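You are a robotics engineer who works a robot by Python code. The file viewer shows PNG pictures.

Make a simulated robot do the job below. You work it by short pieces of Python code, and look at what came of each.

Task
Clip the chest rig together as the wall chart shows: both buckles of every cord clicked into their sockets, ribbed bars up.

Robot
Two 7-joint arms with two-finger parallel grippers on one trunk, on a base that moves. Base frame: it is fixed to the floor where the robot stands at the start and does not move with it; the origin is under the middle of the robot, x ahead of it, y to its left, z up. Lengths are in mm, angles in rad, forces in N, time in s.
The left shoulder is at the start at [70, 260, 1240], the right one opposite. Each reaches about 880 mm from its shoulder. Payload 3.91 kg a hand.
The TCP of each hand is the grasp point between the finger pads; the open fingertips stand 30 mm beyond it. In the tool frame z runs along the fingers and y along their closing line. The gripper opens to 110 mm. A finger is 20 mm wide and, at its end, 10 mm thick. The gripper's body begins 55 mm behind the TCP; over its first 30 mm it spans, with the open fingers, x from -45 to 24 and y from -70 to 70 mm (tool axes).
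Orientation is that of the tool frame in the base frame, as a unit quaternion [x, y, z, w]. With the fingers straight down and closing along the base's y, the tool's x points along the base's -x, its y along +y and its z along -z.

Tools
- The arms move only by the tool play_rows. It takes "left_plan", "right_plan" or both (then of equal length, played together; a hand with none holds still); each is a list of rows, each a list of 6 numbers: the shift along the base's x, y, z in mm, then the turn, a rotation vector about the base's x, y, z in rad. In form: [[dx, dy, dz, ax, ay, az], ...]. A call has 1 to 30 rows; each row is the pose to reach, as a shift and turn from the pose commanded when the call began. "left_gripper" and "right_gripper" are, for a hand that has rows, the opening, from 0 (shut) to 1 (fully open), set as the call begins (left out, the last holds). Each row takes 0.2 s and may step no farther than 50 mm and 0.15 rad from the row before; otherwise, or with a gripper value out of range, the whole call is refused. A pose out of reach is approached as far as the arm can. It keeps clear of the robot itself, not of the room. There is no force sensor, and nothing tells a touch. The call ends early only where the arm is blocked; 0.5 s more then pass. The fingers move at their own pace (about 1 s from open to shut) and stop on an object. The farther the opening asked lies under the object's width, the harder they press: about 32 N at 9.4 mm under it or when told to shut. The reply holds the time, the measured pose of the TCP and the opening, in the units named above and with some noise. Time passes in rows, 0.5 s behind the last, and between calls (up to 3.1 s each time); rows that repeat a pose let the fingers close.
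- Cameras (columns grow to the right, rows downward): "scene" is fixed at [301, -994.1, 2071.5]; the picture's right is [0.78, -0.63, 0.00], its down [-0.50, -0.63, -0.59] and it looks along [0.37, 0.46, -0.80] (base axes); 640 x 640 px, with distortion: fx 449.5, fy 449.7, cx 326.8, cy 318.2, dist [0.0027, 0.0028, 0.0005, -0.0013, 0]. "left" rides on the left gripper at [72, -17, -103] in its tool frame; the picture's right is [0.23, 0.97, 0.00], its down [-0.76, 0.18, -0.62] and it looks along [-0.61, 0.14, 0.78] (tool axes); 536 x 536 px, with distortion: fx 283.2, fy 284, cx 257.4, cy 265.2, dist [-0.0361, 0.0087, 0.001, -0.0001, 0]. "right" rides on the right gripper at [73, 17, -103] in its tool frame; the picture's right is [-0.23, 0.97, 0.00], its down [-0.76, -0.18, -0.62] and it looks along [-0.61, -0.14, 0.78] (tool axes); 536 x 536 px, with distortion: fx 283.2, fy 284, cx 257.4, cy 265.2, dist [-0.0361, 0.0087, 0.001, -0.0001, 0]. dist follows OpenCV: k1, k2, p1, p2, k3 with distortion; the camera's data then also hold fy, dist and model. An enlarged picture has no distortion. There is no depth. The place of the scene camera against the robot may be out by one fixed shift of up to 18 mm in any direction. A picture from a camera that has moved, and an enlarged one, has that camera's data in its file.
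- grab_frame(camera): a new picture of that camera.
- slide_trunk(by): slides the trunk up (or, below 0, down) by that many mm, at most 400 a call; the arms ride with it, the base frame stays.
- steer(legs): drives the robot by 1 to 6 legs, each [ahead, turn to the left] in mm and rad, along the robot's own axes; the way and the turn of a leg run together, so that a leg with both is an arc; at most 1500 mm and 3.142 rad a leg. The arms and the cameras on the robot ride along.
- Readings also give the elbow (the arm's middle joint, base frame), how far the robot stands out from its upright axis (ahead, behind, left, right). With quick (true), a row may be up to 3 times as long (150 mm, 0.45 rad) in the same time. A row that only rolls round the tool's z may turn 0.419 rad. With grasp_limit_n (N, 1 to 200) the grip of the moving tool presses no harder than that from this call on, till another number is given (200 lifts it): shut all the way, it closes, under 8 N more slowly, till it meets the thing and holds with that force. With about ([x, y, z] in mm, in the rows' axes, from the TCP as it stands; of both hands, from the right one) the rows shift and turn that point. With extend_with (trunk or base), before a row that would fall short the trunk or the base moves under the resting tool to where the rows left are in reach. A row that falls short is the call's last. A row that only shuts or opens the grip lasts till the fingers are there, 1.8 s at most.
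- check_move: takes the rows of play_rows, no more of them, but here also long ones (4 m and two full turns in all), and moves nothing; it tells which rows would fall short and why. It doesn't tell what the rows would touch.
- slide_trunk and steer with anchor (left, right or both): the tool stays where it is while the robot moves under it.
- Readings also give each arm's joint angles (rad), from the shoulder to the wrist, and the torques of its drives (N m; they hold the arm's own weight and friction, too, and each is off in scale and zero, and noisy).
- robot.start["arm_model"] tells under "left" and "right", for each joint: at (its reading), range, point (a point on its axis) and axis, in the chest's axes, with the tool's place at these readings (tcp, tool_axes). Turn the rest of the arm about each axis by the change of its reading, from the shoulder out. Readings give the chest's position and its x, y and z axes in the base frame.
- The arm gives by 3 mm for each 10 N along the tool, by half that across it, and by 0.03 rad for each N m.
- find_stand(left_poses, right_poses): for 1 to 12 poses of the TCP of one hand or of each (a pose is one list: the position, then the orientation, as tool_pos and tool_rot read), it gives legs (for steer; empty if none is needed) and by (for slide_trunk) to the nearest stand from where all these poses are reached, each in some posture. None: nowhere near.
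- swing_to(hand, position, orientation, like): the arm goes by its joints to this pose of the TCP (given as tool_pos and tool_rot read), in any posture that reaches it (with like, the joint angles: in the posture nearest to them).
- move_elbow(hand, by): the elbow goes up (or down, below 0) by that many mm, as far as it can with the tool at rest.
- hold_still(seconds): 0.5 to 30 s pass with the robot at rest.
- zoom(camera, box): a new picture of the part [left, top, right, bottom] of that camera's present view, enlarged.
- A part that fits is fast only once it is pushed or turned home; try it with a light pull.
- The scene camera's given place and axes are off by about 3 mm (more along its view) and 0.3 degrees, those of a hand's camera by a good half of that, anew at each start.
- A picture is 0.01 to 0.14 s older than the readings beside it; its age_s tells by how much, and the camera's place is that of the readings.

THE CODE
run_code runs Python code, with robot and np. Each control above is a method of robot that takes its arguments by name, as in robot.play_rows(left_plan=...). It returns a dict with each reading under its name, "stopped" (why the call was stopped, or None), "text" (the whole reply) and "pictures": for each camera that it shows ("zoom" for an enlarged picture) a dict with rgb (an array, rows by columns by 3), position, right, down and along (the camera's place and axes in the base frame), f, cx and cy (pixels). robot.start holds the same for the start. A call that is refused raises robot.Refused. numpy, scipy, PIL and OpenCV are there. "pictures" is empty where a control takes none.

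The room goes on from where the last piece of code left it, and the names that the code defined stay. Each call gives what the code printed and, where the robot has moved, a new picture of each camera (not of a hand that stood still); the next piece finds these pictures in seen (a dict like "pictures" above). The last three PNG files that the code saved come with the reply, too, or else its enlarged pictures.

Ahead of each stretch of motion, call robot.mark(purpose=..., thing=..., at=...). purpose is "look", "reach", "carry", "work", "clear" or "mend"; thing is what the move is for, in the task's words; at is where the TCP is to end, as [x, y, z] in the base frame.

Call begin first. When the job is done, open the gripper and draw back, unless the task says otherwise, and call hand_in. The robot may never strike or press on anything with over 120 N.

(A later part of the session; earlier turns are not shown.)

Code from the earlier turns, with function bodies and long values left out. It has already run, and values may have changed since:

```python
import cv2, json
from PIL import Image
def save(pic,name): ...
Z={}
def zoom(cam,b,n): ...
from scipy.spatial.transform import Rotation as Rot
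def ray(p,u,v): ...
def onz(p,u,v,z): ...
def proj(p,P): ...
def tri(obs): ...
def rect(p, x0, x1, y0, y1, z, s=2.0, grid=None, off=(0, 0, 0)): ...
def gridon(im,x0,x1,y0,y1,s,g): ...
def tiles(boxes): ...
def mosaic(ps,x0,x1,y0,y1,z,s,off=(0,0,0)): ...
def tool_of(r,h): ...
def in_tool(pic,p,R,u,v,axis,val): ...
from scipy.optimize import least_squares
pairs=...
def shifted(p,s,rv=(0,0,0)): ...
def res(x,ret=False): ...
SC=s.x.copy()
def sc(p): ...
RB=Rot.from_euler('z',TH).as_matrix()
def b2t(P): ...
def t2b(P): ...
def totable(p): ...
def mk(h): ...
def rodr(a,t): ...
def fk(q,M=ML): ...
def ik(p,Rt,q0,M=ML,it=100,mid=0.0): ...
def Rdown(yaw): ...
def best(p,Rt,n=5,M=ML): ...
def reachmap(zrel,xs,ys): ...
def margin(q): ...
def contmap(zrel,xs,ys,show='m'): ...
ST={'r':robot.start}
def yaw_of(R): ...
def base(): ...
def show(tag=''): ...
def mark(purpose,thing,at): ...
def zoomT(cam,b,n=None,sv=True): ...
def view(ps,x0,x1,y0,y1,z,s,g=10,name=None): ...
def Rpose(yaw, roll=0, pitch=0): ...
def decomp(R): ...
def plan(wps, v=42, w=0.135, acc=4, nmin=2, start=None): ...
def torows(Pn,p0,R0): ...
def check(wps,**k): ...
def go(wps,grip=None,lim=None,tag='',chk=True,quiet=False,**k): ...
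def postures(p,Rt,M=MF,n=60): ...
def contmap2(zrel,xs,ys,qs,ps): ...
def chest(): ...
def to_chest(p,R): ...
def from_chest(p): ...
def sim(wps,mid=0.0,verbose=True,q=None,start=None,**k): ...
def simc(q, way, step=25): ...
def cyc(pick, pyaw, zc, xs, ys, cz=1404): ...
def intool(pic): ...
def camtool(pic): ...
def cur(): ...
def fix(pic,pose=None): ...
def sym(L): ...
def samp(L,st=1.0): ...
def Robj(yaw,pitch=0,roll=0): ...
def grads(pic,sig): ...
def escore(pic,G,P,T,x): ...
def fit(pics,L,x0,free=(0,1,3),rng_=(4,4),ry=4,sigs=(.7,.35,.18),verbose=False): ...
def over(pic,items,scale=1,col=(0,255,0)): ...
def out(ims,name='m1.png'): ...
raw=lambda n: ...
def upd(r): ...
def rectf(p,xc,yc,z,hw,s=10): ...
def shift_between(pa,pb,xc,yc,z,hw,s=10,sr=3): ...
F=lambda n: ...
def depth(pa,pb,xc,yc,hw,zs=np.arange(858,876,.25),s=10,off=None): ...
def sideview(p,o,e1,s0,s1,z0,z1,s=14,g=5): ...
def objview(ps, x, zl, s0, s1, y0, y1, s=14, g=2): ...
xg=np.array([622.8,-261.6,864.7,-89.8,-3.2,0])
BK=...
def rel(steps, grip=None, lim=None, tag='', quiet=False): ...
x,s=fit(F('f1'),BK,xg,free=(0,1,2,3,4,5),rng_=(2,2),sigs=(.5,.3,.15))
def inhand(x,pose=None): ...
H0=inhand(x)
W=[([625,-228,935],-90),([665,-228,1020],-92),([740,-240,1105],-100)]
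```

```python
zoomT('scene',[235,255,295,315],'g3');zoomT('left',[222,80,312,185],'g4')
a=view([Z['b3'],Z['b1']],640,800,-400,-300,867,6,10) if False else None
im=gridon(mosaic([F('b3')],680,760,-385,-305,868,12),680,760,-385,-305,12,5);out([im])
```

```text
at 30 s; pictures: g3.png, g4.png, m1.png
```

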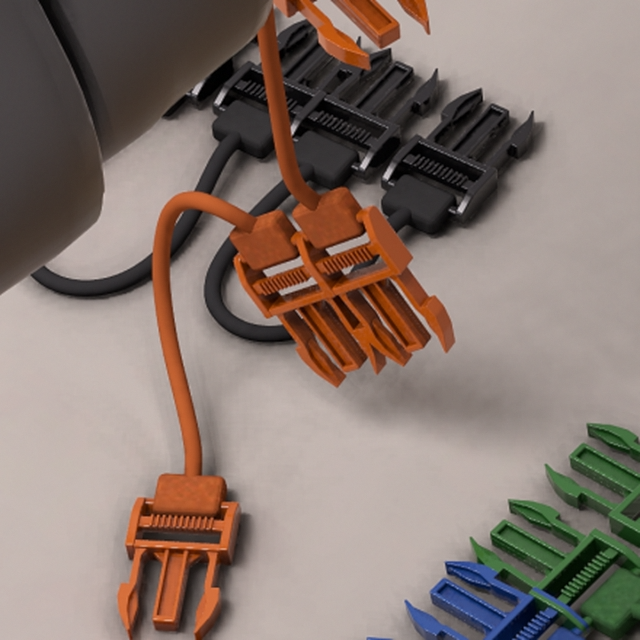

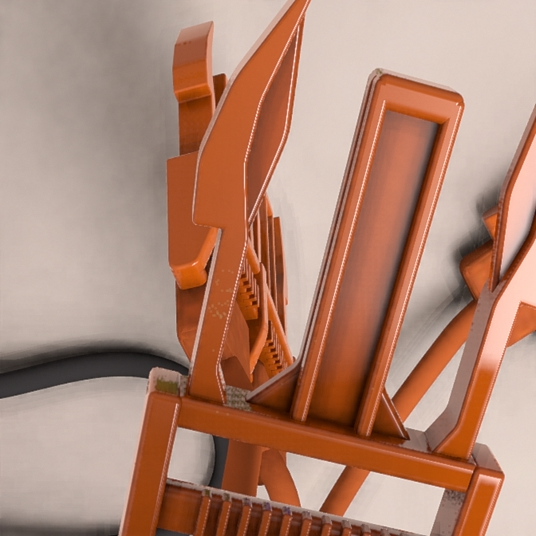

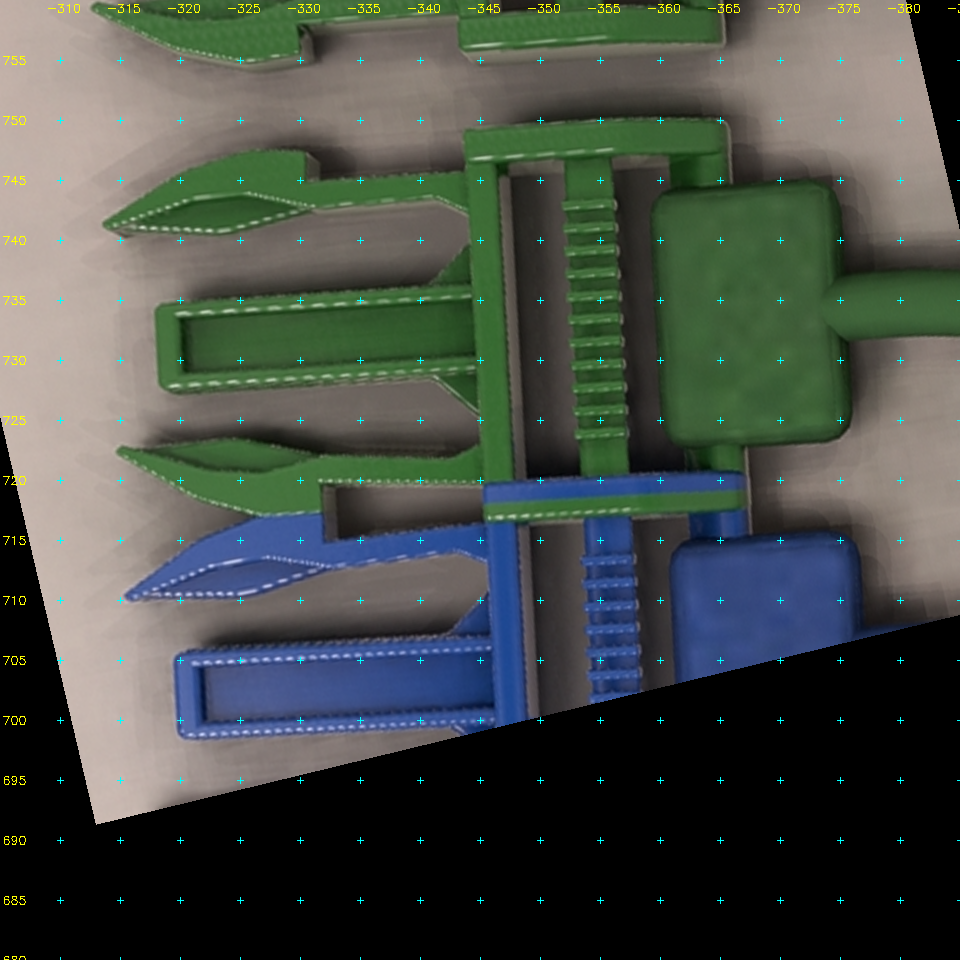

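```python
def sres(x):
    o=[]
    for n,uv,P in[('z_orange',(486,228),(633.2,-292.1,865.9)),('z_orange',(448,259),(612.4,-292.1,865.9)),('z_orange',(294,393),(526,-292.6,865.9)),('z_orange',(256,428),(505.3,-292.7,865.9)),
                  ('z_lh',(324,554),b2t([390.5,490.7-63,1151.4]))]:
        a,d=ray(totable(shifted(Z[n],x[:3],x[3:6])),*uv);o+=list(np.cross(np.array(P)-a,d)/(1 if n!='z_lh' else 2))
    for (a,ua,va),(b,ub,vb) in pairs[8:14]:
        o1,d1=ray(totable(shifted(Z[a],x[:3],x[3:6])),ua,va);o2,d2=ray(fix(Z[b],camtool(Z[b])),ub,vb);P=o2+d2*((868.6 if ub in(384,265,177) else 865)-o2[2])/d2[2];o+=list(np.cross(P-o1,d1)/3)
    for (n,uv),(m,uv2) in[(('z_pouch',(82,207)),('a1',(248,115))),(('z_pouch',(39,247)),('a1',(122,84))),(('z_pouch',(250,46)),('a2',(309,120))),(('z_rw',(123,363)),('a3',(137,134))),(('z_rw',(261,143)),('a3',(382,176)))]:
        a,d=ray(totable(shifted(Z[n],x[:3],x[3:6])),*uv);P=onz(F(m),*uv2,x[6]);o+=list(np.cross(P-a,d))
    return np.r_[o,x[:3]/12,x[3:6]/0.004]
s=least_squares(sres,np.r_[SC,900],x_scale=[1,1,1,.001,.001,.001,1]);print(s.x[:3],s.x[3:6]*1000,s.x[6],np.abs(s.fun).max());SC=s.x[:6].copy()
G=lambda n:totable(sc(Z[n] if isinstance(n,str) else n))
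print('B1 outer tip',tri([(G('g3'),451,347),(F('g4'),195,28)]))
print('B1 frame front outer',tri([(G('g3'),404,262),(F('g4'),185,160)]))
print('A2 tongue',onz(F('g2'),443,166,866),onz(G('g3'),163,628,866),'tab',onz(G('g3'),192,492,869))
print(fit(F('g2'),BK,np.r_[cur()[0]+cur()[1]@H0[0],-99.7,-2.5,0],free=(0,1,2,3,4,5),rng_=None,sigs=(.4,.2,.12)),cur()[0]+cur()[1]@H0[0])
im=gridon(mosaic([G('g1')],470,900,-460,-20,866,2.2),470,900,-460,-20,2.2,50);out([im])
```

```text
[  5.54  -0.23 -20.11] [ 2.04 -1.32  0.92] 900.9406857642257 2.489712737727757
B1 outer tip (array([ 749.43, -283.77,  911.3 ]), [0.7832467398745109, 0.7832467398744135])
B1 frame front outer (array([ 749.7 , -267.33,  938.91]), [1.1115247661153969, 1.1115247661155052])
A2 tongue [ 636.68 -263.44  866.  ] [ 634.12 -263.87  866.  ] tab [ 676.58 -234.05  869.  ]
(array([ 734.7 , -272.76, 1078.06,  -99.56,   -2.29,    0.46]), np.float64(0.6275263267345821)) [ 734.81 -272.63 1077.89]
at 30 s; pictures: m1.png
```

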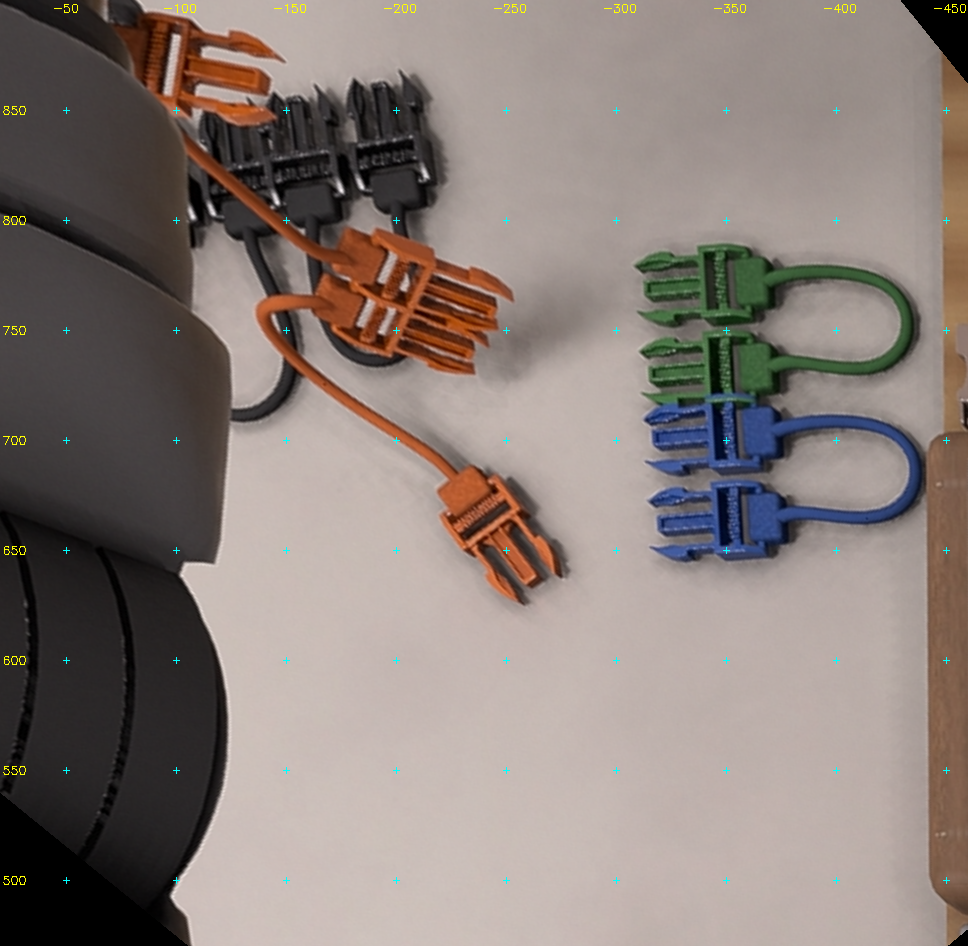

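```python
W=[([765,-265,1190],-105),([790,-330,1265],-115),([815,-500,1280],-150),([825,-630,1270],-180)]
W2=[([660,-632,1090],-180),([540,-632,965],-170),([500,-628,935],-90),([500,-669,925],-90)]
print(check(W,v=30));print(check(W+W2,v=30))
_=sim(W+W2,verbose=4,v=30)
```

```text
(20, 'every row is in reach')
(46, 'every row is in reach')
1 [ 742. -241. 1112. -100.] [ 1.99  1.46  1.3   1.87  1.41 -0.   -1.92] 0
5 [ 767. -269. 1198. -106.] [ 2.48  1.27  0.75  1.87  1.44  0.2  -1.94] 0
9 [ 795. -352. 1269. -119.] [ 2.39  1.01  0.85  1.87  1.43  0.38 -1.97] 0
13 [ 812. -469. 1280. -143.] [ 2.21  0.79  1.12  1.84  1.42  0.41 -2.1 ] 0
17 [ 822. -588. 1277. -170.] [ 2.1   0.63  1.32  1.7   1.44  0.4  -2.22] 0
21 [ 777. -631. 1212. -180.] [ 1.91  0.51  1.5   1.86  1.39  0.25 -2.39] 0
25 [ 694. -632. 1126. -180.] [ 1.71  0.39  1.71  2.15  1.34  0.01 -2.51] 0
29 [ 613. -632. 1040. -178.] [ 1.52  0.26  1.98  2.29  1.3  -0.29 -2.47] 0
33 [ 534. -632.  961. -166.] [ 1.33  0.04  2.19  2.28  1.25 -0.58 -2.04] 0
37 [ 515. -630.  950. -136.] [ 1.3  -0.01  2.23  2.29  1.22 -0.63 -1.45] 0
41 [ 504. -629.  945. -105.] [ 1.29 -0.04  2.25  2.29  1.21 -0.66 -0.89] 0
45 [ 500. -662.  926.  -90.] [ 1.29 -0.14  2.22  2.17  1.13 -0.61 -0.39] 0
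46 [ 500. -669.  925.  -90.] [ 1.29 -0.15  2.22  2.15  1.12 -0.6  -0.36] 0
at 30 s; pictures: scene
```

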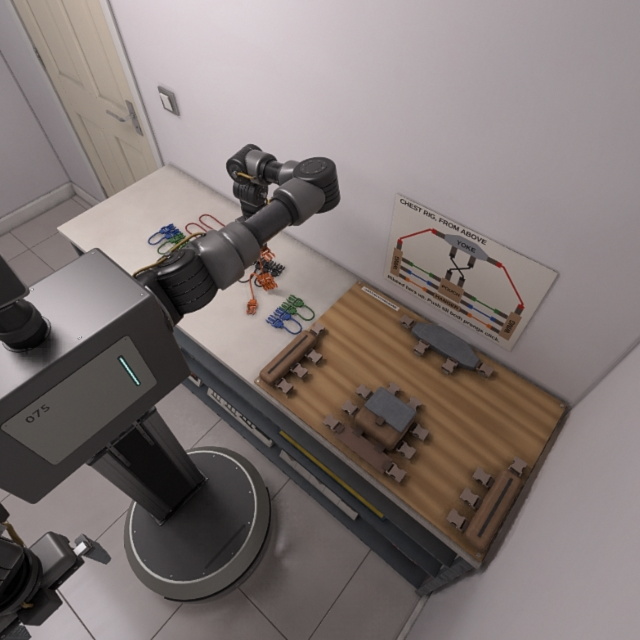

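```python
W=[([755,-250,1200],-105),([785,-300,1280],-115),([815,-480,1290],-150),([825,-630,1275],-180)]
r=go(W,v=30)
zoomT('scene',[300,220,440,360],'h1');zoomT('left',[205,50,375,250],'h2')
```

```text
t=34.7 tcp [ 824.89 -629.36 1274.01] yaw 179.92 z-axis [-0.002, 0.001, -1.0] w 21.1 stop None
   q [2.213, 0.571, 1.491, 1.651, 1.223, 0.504, -2.311] tau [15.96, -8.12, -5.66, -4.44, -0.17, 0.12, 0.09] base [ 109.99 -379.54  -91.32] chest z 1402.7
at 37 s; pictures: scene, left, h1.png, h2.png
```

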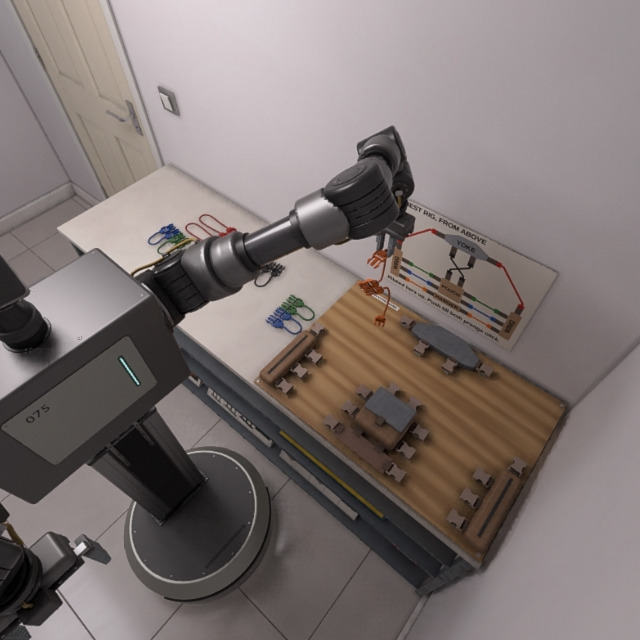

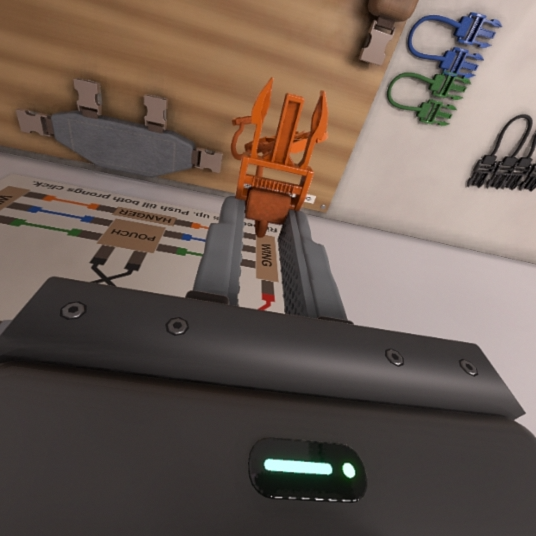

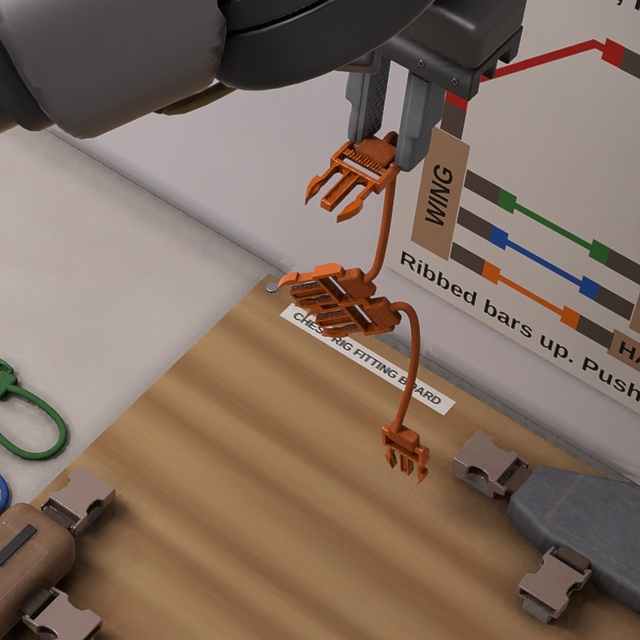

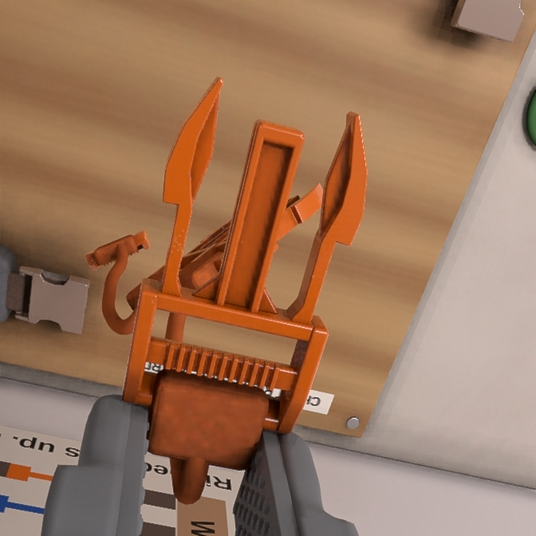

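```python
zoomT('scene',[352,268,412,334],'h3');zoomT('left',[222,100,322,190],'h4');zoomT('left',[60,65,180,185],'h5',False);zoomT('left',[150,110,240,200],'h6',False)
print('A2 tab',tri([(G('h1'),401,432),(F('h2'),122,255)]))
print('B1 outer tip',tri([(G('h1'),277,283),(F('h2'),321,192)]))
print('B2 tab',tri([(G('h1'),394,310),(F('h2'),134,305)]))
```

```text
A2 tab (array([ 867.02, -649.48,  954.25]), [5.255816352832824, 5.2558163528326345])
B1 outer tip (array([ 788.61, -591.19, 1128.04]), [5.082649965165413, 5.082649965165261])
B2 tab (array([ 845.05, -640.79, 1093.3 ]), [4.8429239143277885, 4.842923914327494])
at 43 s; pictures: h3.png, h4.png
```

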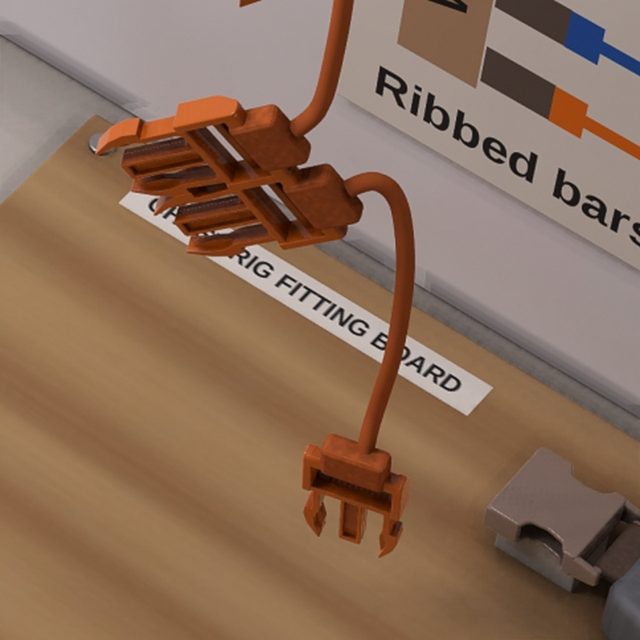

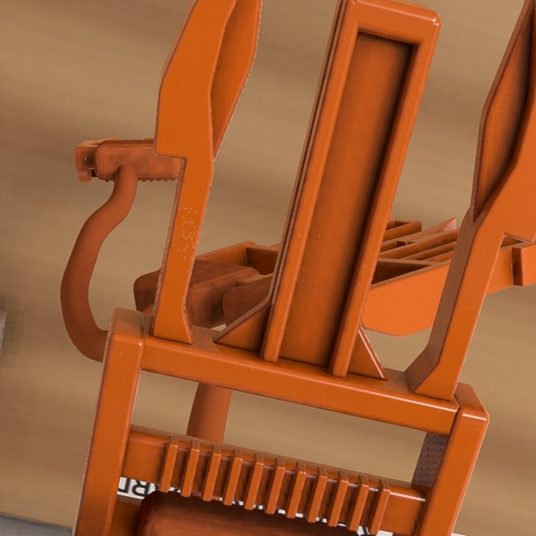

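```python
W=[([812,-640,1240],-180),([680,-660,1075],-180),([560,-655,985],-172),([515,-640,958],-135)]
r=go(W,v=24)
zoomT('scene',[290,300,400,410],'h7')
```

```text
t=50.6 tcp [ 513.69 -639.73  958.38] yaw -134.95 z-axis [0.004, 0.004, -1.0] w 21.0 stop None
   q [1.374, 0.005, 2.265, 2.29, 1.14, -0.593, -1.419] tau [23.63, 1.23, -4.07, 1.7, -0.15, 0.05, 0.0] base [ 109.99 -379.54  -91.32] chest z 1401.8
at 51 s; pictures: scene, left, h7.png
```

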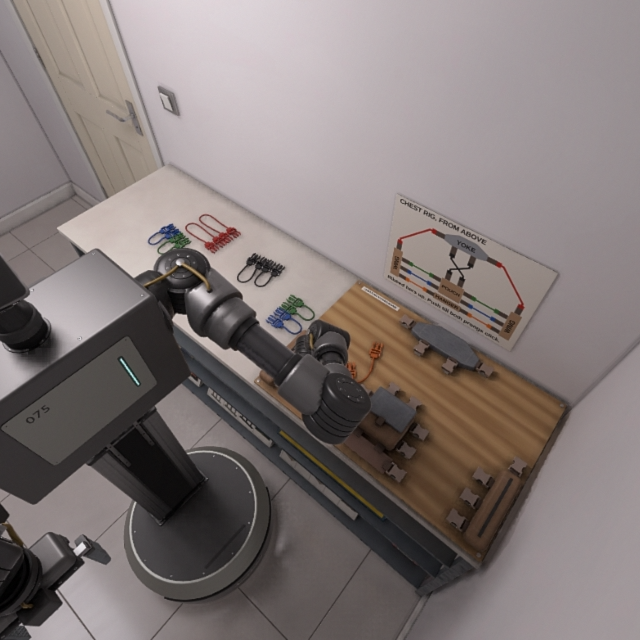

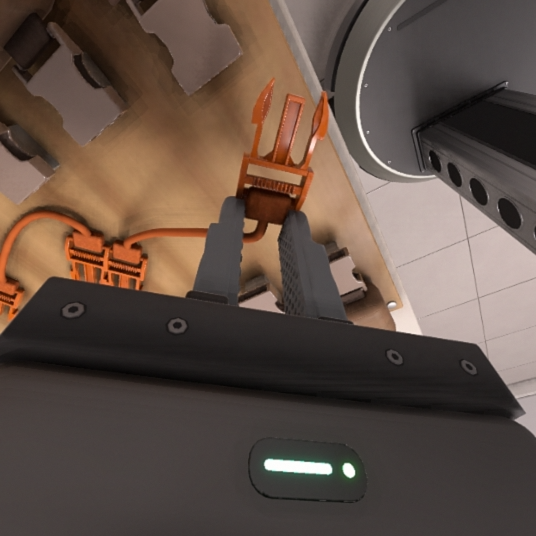

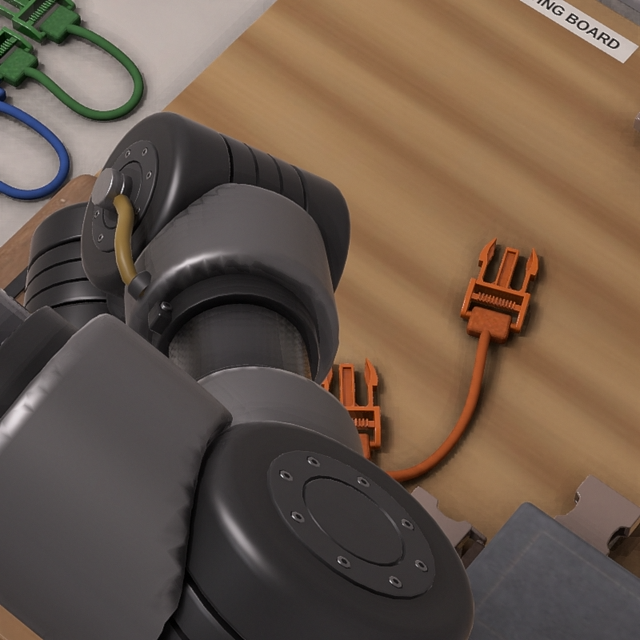

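```python
zoomT('left',[300,225,390,315],'i1');zoomT('left',[110,0,260,150],'i2');zoomT('left',[0,10,150,160],'i3');zoomT('left',[220,245,310,335],'i4',False);zoomT('left',[55,210,165,320],'i5',False);zoomT('left',[0,110,110,220],'i6',False)
```

```text
at 51 s; pictures: i1.png, i2.png, i3.png
```

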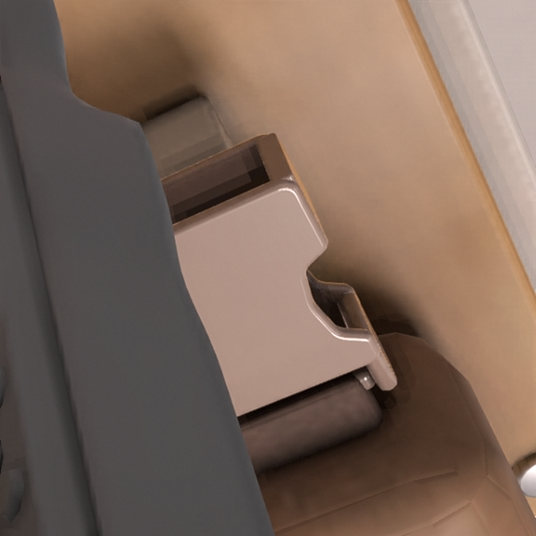

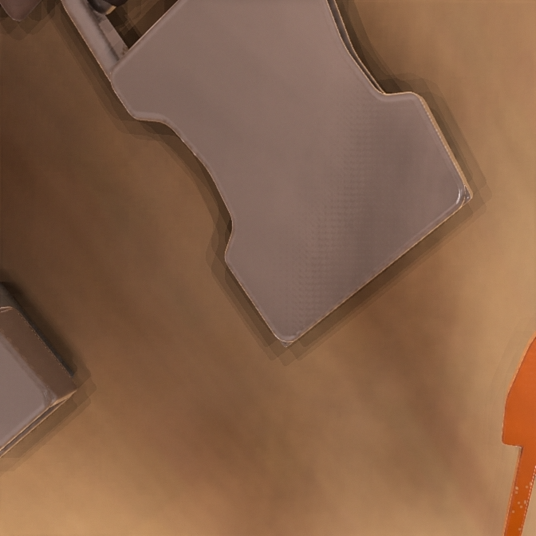

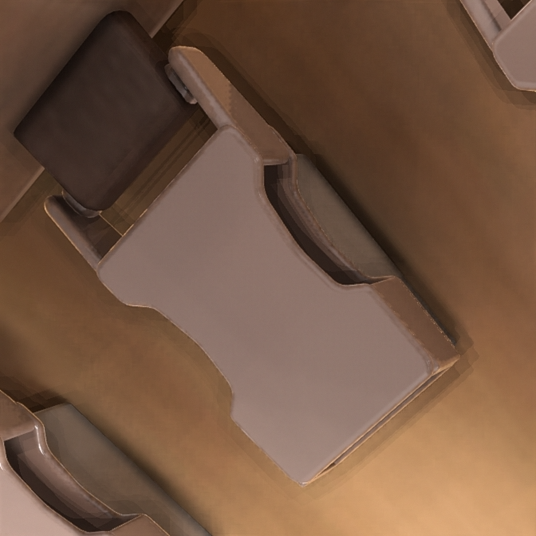

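```python
# socket frame: origin at mouth centre, +s = insertion direction
xs=np.array([500,-701.5,896,-90,0,0.])
a=objview([F('i2')],xs,5,-4,48,-20,20,s=16);xs2=np.array([566,-714,896,-90,0,0.]);b=objview([F('i3')],xs2,5,-4,48,-20,20,s=16)
c=objview([F('a1')],xs,5,-4,48,-20,20,s=16);d=objview([F('a1')],xs2,5,-4,48,-20,20,s=16)
Image.fromarray(np.vstack([np.hstack([a,b]),np.hstack([c,d])])).save('m1.png')
Image.fromarray(np.hstack([objview([F('i1')],np.array([500,-565,896,90,0,0.]),5,-10,48,-20,20,s=14),objview([F('i4')],np.array([566,-565,896,90,0,0.]),5,-10,48,-20,20,s=14)])).save('m2.png')
```

```text
at 51 s; pictures: m1.png, m2.png
```

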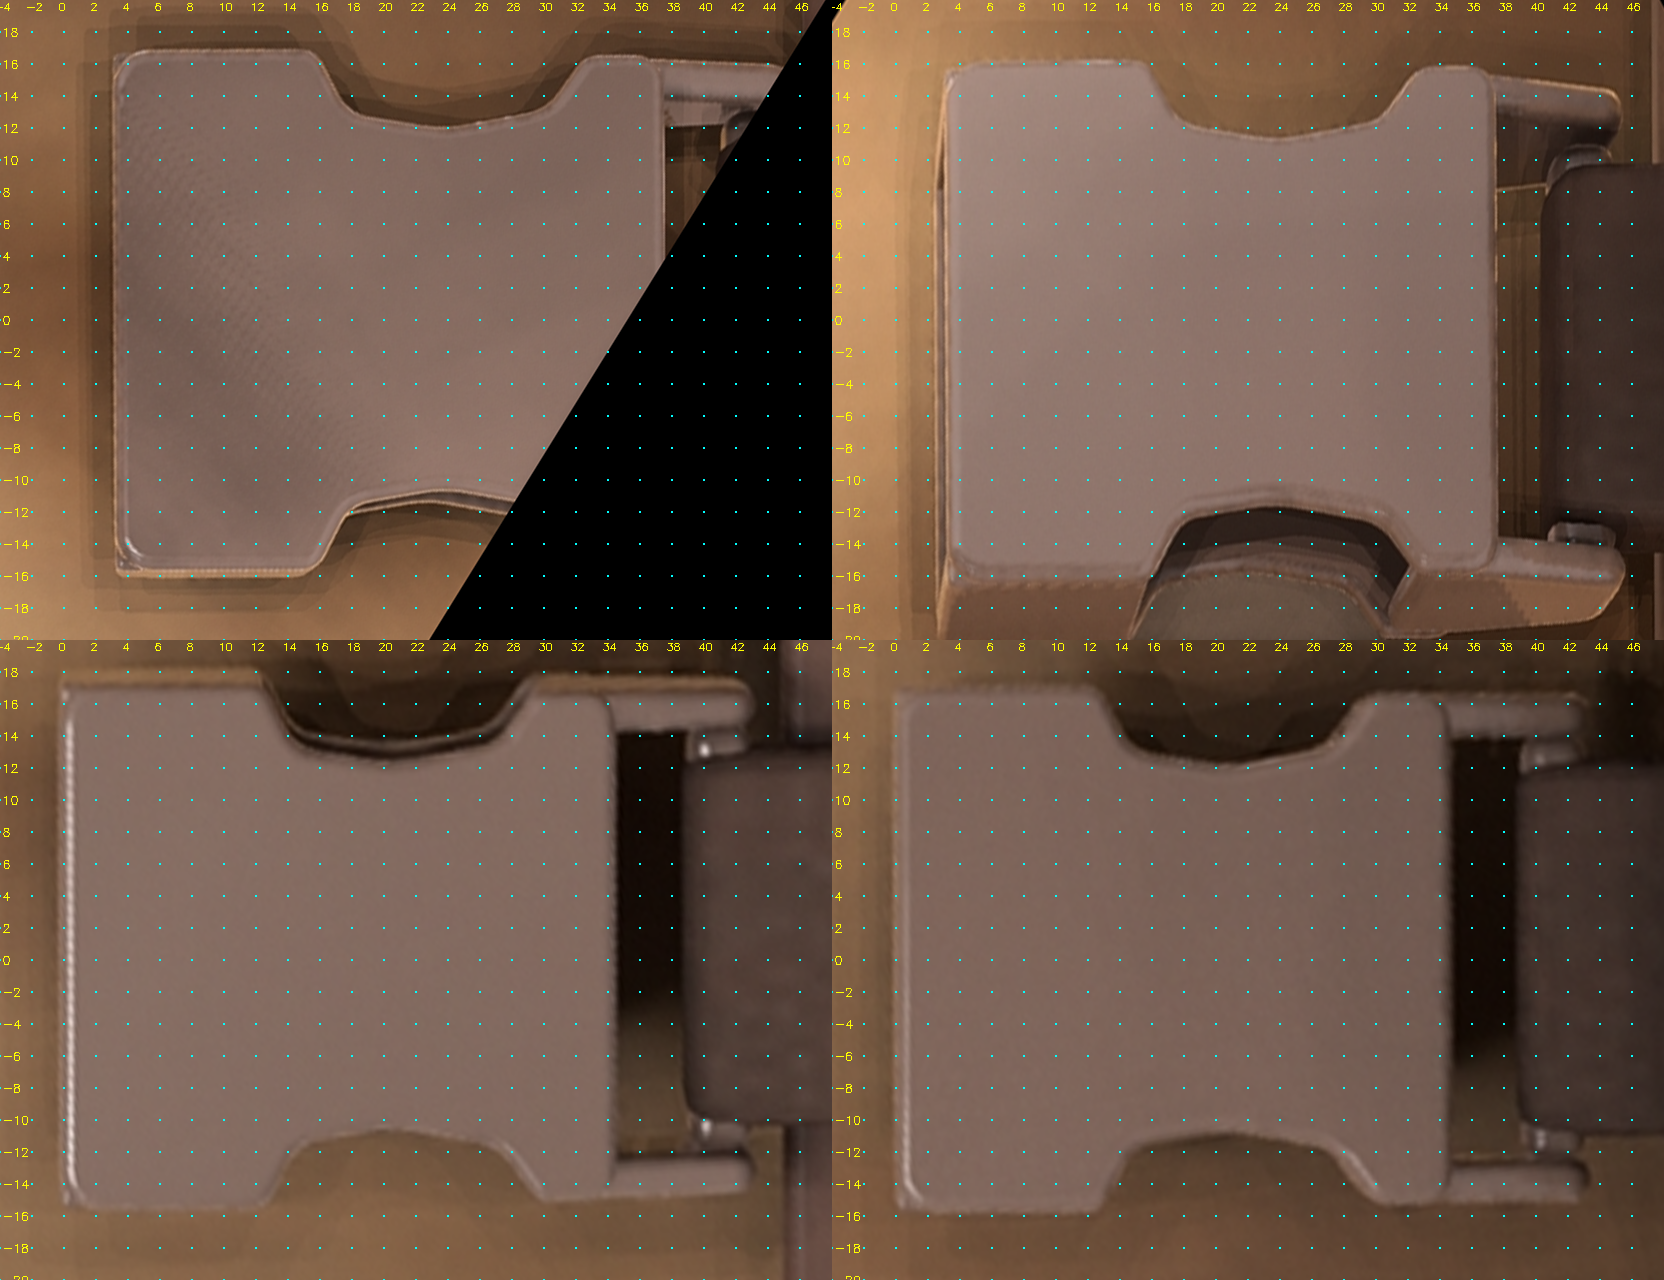

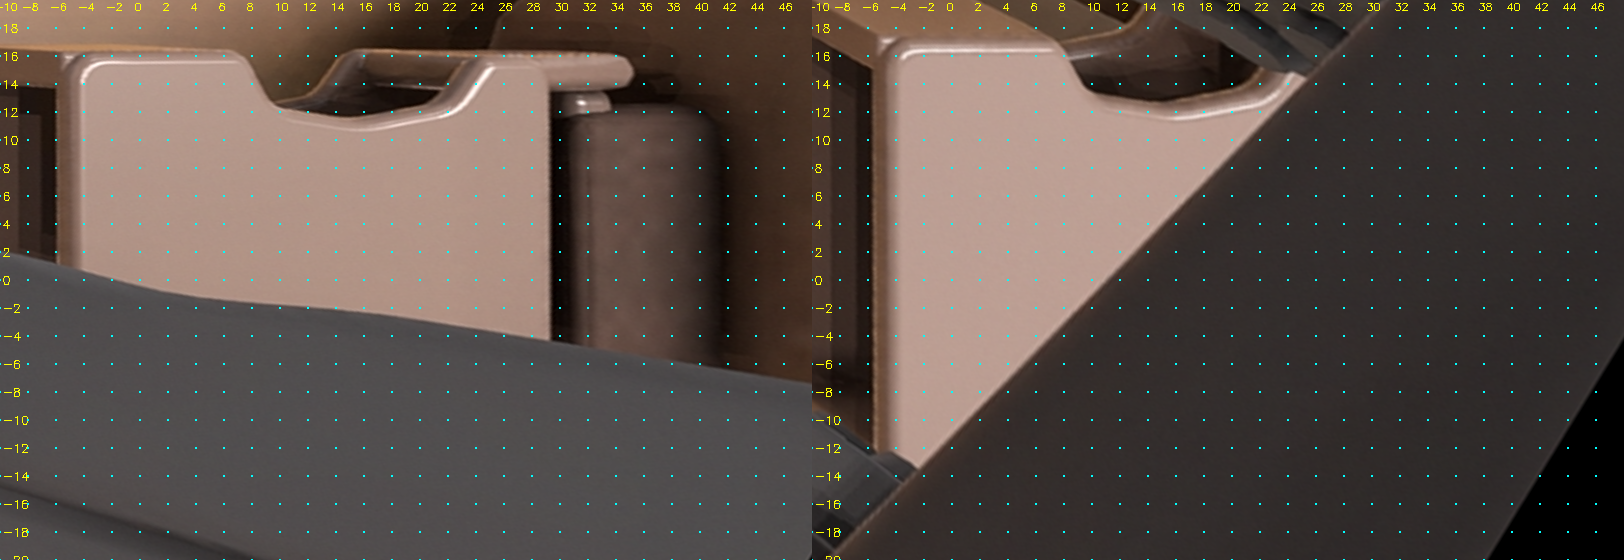

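```python
SK=sym([[(0,0,4.3),(0,15,4.3)],[(1.5,16.35,4.2),(11.6,16.35,4.2)],[(12.6,15.8,4.2),(14,13.0,4.2),(15.2,12.2,4.2),(20.4,11.5,4.2),(26.5,12.4,4.2),(27.7,13.5,4.2),(29,15.5,4.2)],[(30,16.0,4.2),(33,15.9,4.2)],[(34.2,0,4.3),(34.2,13,4.3)]])
SOCK={'LW0':(500,-567,90),'LW1':(566,-567,90),'LW2':(632,-567,90),'LWT':(735,-491,180),'PL0':(500,-703,-90),'PL1':(566,-716,-90),'PL2':(632,-716,-90),
'PR0':(500,-959,90),'PR1':(566,-946,90),'PR2':(632,-946,90),'RW0':(500,-1094,-90),'RW1':(566,-1094,-90),'RW2':(632,-1094,-90),'RWT':(735,-1171,180),
'PTL':(709,-795,180),'PTR':(709,-867,180),'YBL':(846,-781,0),'YBR':(846,-881,0),'YL':(922,-671,-90),'YR':(922,-990,90)}
ZS=896.5
def sx(k): v=SOCK[k];return np.array([v[0],v[1],ZS,v[2],0,0.])
OBS=[];ims=[]
for n,ks in[('a1',['PL0','PL1']),('a2',['PL2','PTL']),('a3',['RW0','RW2']),('a4',['YBL']),('a5',['YL']),('h5',['YBL','YBR']),('h6',['YL']),('i2',['PL0']),('i3',['PL1']),('i6',['PL2']),('i1',['LW0'])]:
    it=[]
    for k in ks:
        x,s=fit(F(n),SK,sx(k),rng_=(5,5),ry=0,sigs=(.7,.35),free=(0,1));x,s=fit(F(n),SK,x,free=(0,1,2,3) if n[0]=='i' else (0,1,3),rng_=None,sigs=(.3,.2));it.append((SK,x));print(n,k,x[:4],'%.2f'%s)
        OBS.append((n,k,proj(F(n),x[:3]+Robj(x[3])@[17,0,4.25])[0]))
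    ims.append(cv2.resize(over(F(n),it),(400,400),interpolation=cv2.INTER_AREA))
ims.append(ims[-1]*0);Image.fromarray(np.vstack([np.hstack(ims[i:i+4]) for i in(0,4,8)])).save('m1.png')
```

```text
a1 PL0 [ 500.59 -701.69  896.5   -89.67] 0.61
a1 PL1 [ 566.53 -714.24  896.5   -89.56] 0.59
a2 PL2 [ 632.6  -713.84  896.5   -90.11] 0.57
a2 PTL [ 709.13 -792.26  896.5   180.31] 0.64
a3 RW0 [  501.83 -1091.37   896.5    -89.84] 0.78
a3 RW2 [  633.08 -1090.91   896.5    -89.52] 0.80
a4 YBL [ 846.87 -777.83  896.5     0.2 ] 0.70
a5 YL [ 923.17 -668.17  896.5   -89.99] 0.54
h5 YBL [ 847.78 -781.15  896.5     0.23] 0.76
h5 YBR [ 848.13 -880.89  896.5     0.33] 0.75
h6 YL [ 923.92 -671.52  896.5   -89.77] 0.59
i2 PL0 [ 500.75 -704.63  896.89  -90.17] 0.49
i3 PL1 [ 565.   -716.96  898.2   -89.8 ] 0.57
i6 PL2 [ 632.4  -716.91  895.51  -89.52] 0.26
i1 LW0 [ 500.76 -567.63  894.88   91.6 ] 0.44
at 51 s; pictures: m1.png
```

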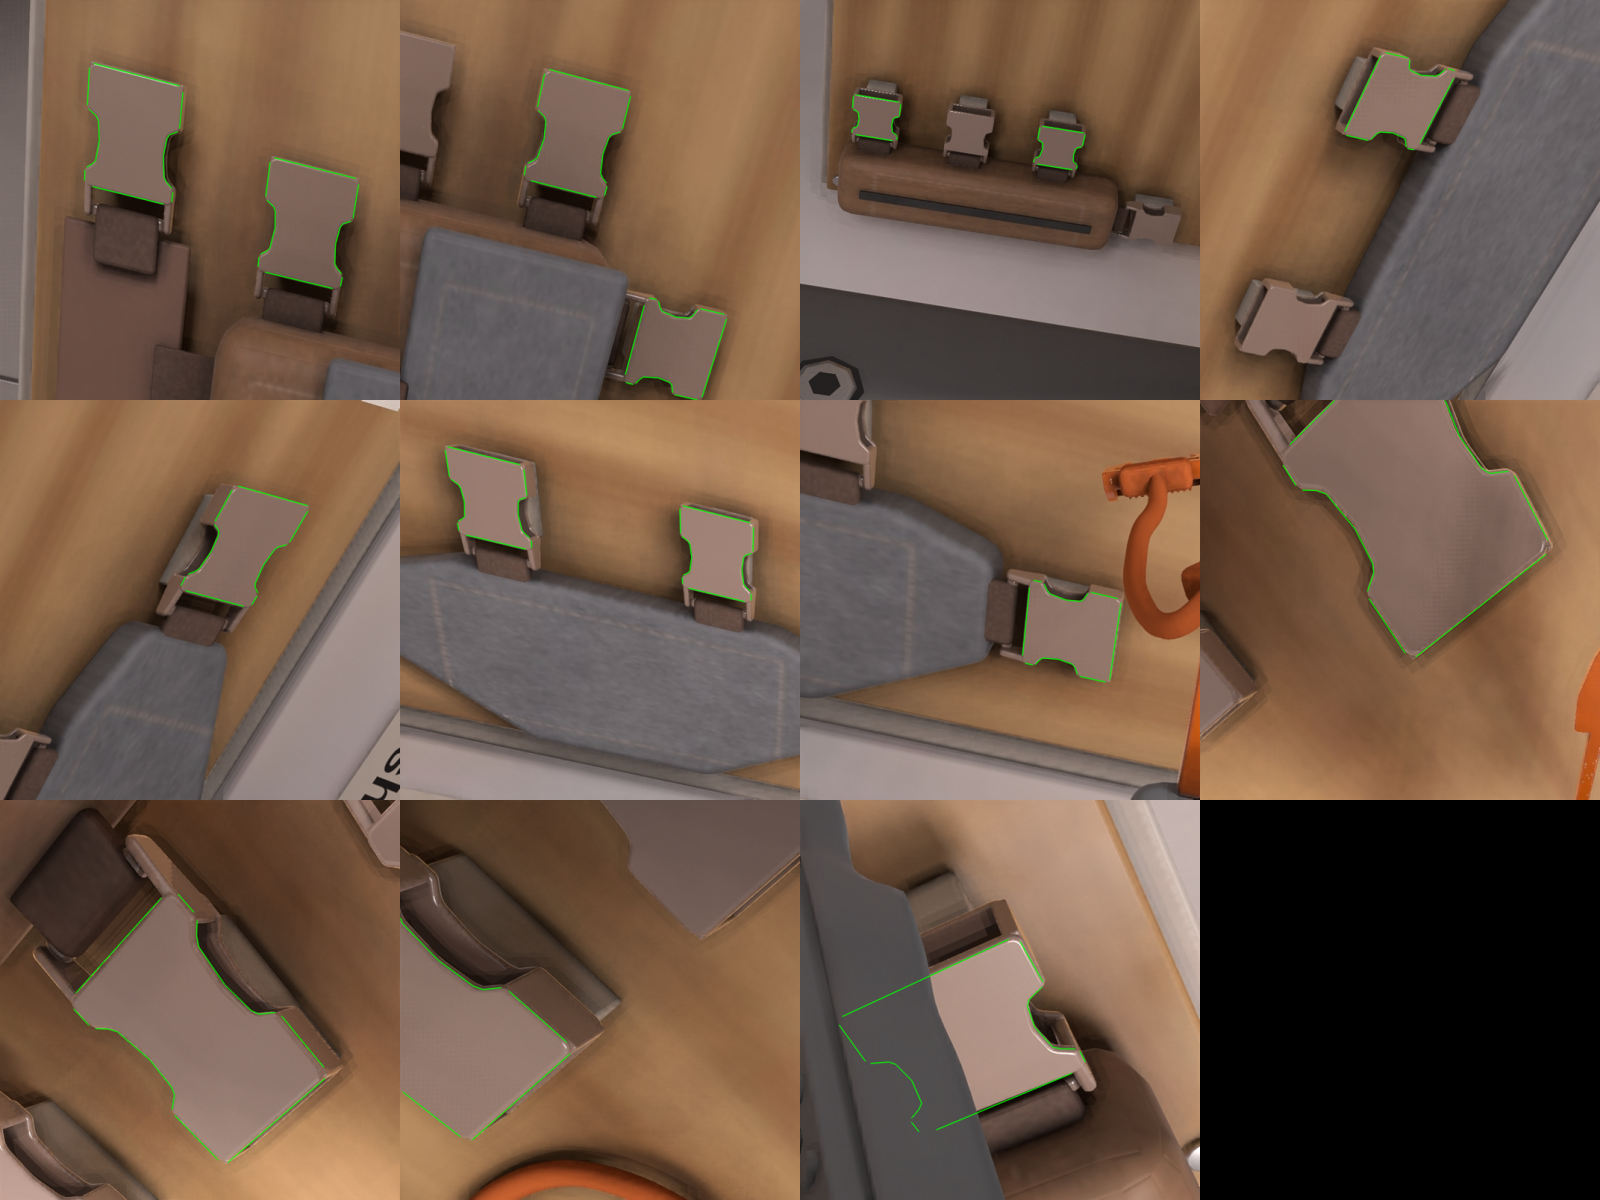

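```python
x,s=fit(F('i1'),SK,[500.4,-569.3,896.5,90,0,0],free=(0,1),rng_=None,sigs=(.3,.15));print(x)
a=sideview(F('i1'),(500.3,x[1]-0.0),(-1,0),-8,20,878,905,s=28,g=2)
x2,s=fit(F('i3'),SK,[566,-717.2,896.5,-90,0,0],free=(0,1),rng_=None,sigs=(.3,.15));print(x2)
b=sideview(F('i3'),(x2[0]-16.35,x2[1]),(0,-1),-4,24,878,905,s=28,g=2)
out([cv2.convertScaleAbs(a,alpha=1.7),cv2.convertScaleAbs(b,alpha=1.7)])
```

```text
[ 500.49 -569.39  896.5    90.      0.      0.  ]
[ 566.08 -717.09  896.5   -90.      0.      0.  ]
at 51 s; pictures: m1.png
```

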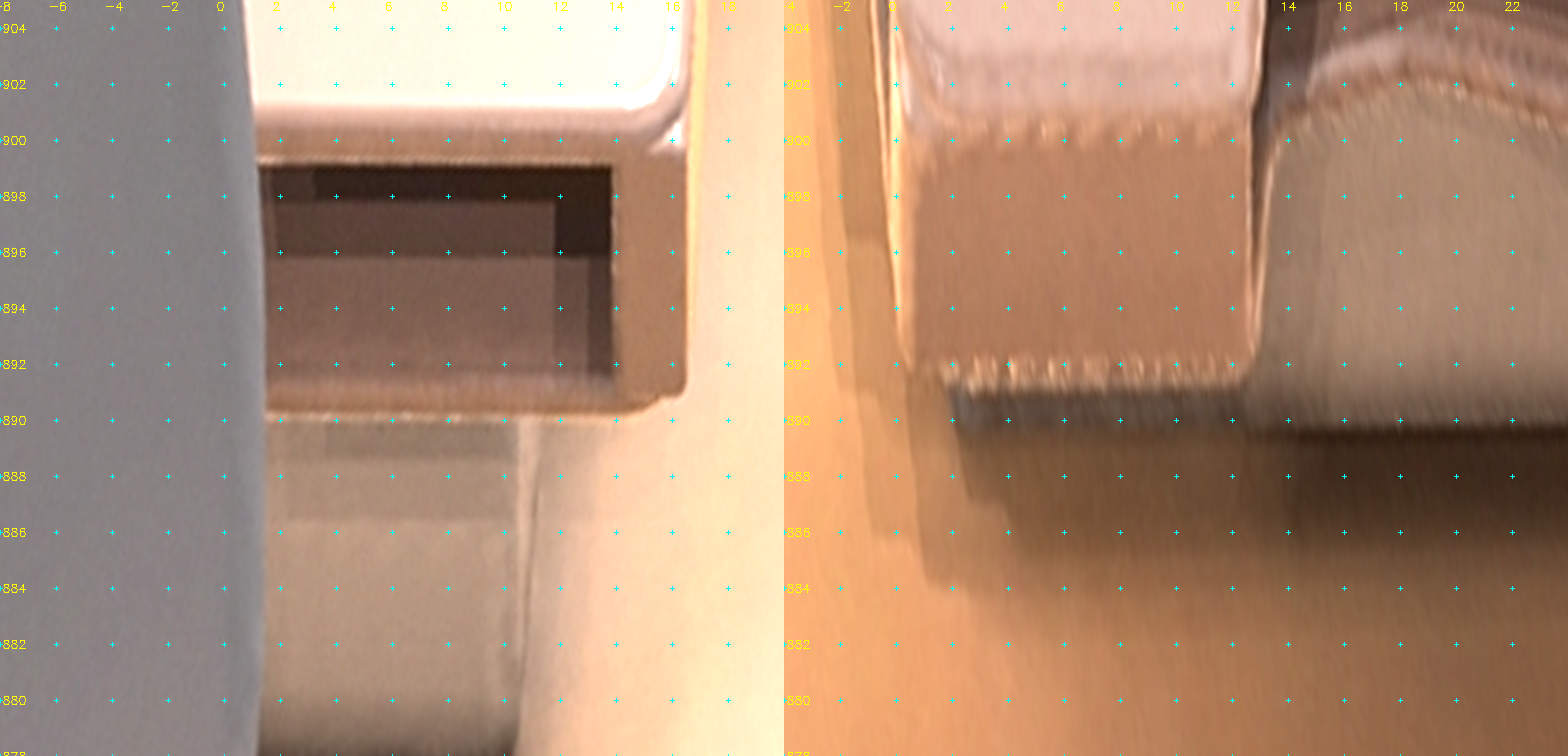

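```python
SK=[[(s*1.008,y*1.008,z+0.75) for s,y,z in l] for l in SK]
SOCK={'LW0':(500.5,-568.5,90),'LW1':(566.5,-568.5,90),'LW2':(632.5,-568.5,90),'LWT':(737,-492,180),'PL0':(500.7,-704,-90),'PL1':(566.6,-716.5,-90),'PL2':(632.6,-716.5,-90),
'PR0':(501,-959,90),'PR1':(567,-946.5,90),'PR2':(633,-946.5,90),'RW0':(501.5,-1094.5,-90),'RW1':(567.5,-1094.5,-90),'RW2':(633.5,-1094.5,-90),'RWT':(737,-1171.5,180),
'PTL':(709.5,-795,180),'PTR':(709.5,-868,180),'YBL':(847.3,-781,0),'YBR':(847.5,-881,0),'YL':(923.5,-671.3,-90),'YR':(923.5,-991,90)}
ZS=895.0
def upd(r):
    if 'left_tool_pos' in r:
        ST['r']=r
        pic=r['pictures'].get('left') or robot.grab_frame(camera='left')['pictures']['left']
        p,R=tool_of(r,'left');p=b2t(p);R=RB.T@R;p2,R2=camtool(pic)
        ST['pose']=((p+p2)/2,Rot.from_matrix([R,R2]).mean().as_matrix());ST['two']=(p,p2);ST['pic']=pic
    return r
upd(ST['r']);print(ST['two'])
TIP=np.array([30.5,0,0.])
def xof(p,R):
    y,pt,r=Rot.from_matrix(R).as_euler('ZYX',degrees=True);return np.r_[p,y,-pt,r]
def box_for(P,m=8):
    uv=proj(fix(ST['pic'],cur()),P);a=uv.min(0)-m;b=uv.max(0)+m;c=(a+b)/2;h=max((b-a).max(),90)/2
    h=min(h,267);c=np.clip(c,h,535-h);return [c[0]-h,c[1]-h,c[0]+h,c[1]+h]
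def pts(L,x): return np.vstack([np.array(l) for l in L])@Robj(*x[3:6]).T+x[:3]
def held(H,search=None):
    p,R=cur();x=xof(p+R@H[0],R@H[1]);pic=fix(zoomT('left',box_for(pts(BK,x))))
    x,s=fit(pic,BK,x,free=(0,1,2,3,4,5),rng_=search,sigs=(.5,.3,.15) if search else (.4,.2,.12))
    x,s=fit(pic,BK,x,free=(0,1,2,3,4,5),rng_=None,sigs=(.12,))
    return x,s,pic
def toolfor(H,tip,yaw,pitch=0.6,roll=0):
    Rb=Robj(yaw,pitch,roll);R=Rb@H[1].T;p=np.array(tip,float)-Rb@TIP-R@H[0];y,r,t=decomp(R);y+=360*round((yaw-y)/360)
    return (p,y,r,t)
x,s,pic=held(H0);H=inhand(x);print(H[0],x,s)
def dirv(yaw): return np.array([np.cos(np.radians(yaw)),np.sin(np.radians(yaw)),0])
S=sx('PL0');T=toolfor(H,S[:3]-5*dirv(-90),-90);print(T)
r=go([(T[0]+[2,6,14],-100,0,2),T],v=25)
x,s,pic=held(H);H=inhand(x);print(H[0],x,s)
zoomT('left',[225,0,385,160],'j1',False)
xs,s=fit(F('j1'),SK,S,free=(0,1,3),rng_=(3,3),ry=0);print(xs,s);xs2,s=fit(F('j1'),SK,xs,free=(0,1,2,3),rng_=None,sigs=(.25,.15));print(xs2,s)
out([over(F('j1'),[(SK,xs2),(BK,x)],2)])
```

```text
(array([ 515.74, -640.23,  957.6 ]), array([ 513.69, -639.73,  958.38]))
[32.8  -0.23 27.45] [ 491.78 -663.26  930.41 -134.59   -2.83    0.14] 0.5600059245947618
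(array([ 500.75, -634.23,  920.26]), np.float64(-90.3632952902339), np.float64(-0.1334521830902107), np.float64(3.1963096742428125))
 t=52.9 tcp [ 500.73 -635.25  919.29] yaw -90.40 z-axis [0.001, -0.061, -0.998] w 21.0 stop None
   q [1.243, -0.037, 2.302, 2.225, 1.192, -0.754, -0.599] tau [22.45, 2.15, -3.72, 2.03, 0.11, 0.02, 0.02] base [ 109.99 -379.54  -91.32] chest z 1402.1
[33.06 -0.34 26.78] [ 500.85 -669.88  894.58  -90.38    1.41    0.55] 0.5308210273535325
[ 502.2  -704.88  895.    -89.6     0.      0.  ] 0.38674612145414666
[ 502.03 -704.9   893.8   -89.55    0.      0.  ] 0.4070547497777317
at 53 s; pictures: scene, left, m1.png
```

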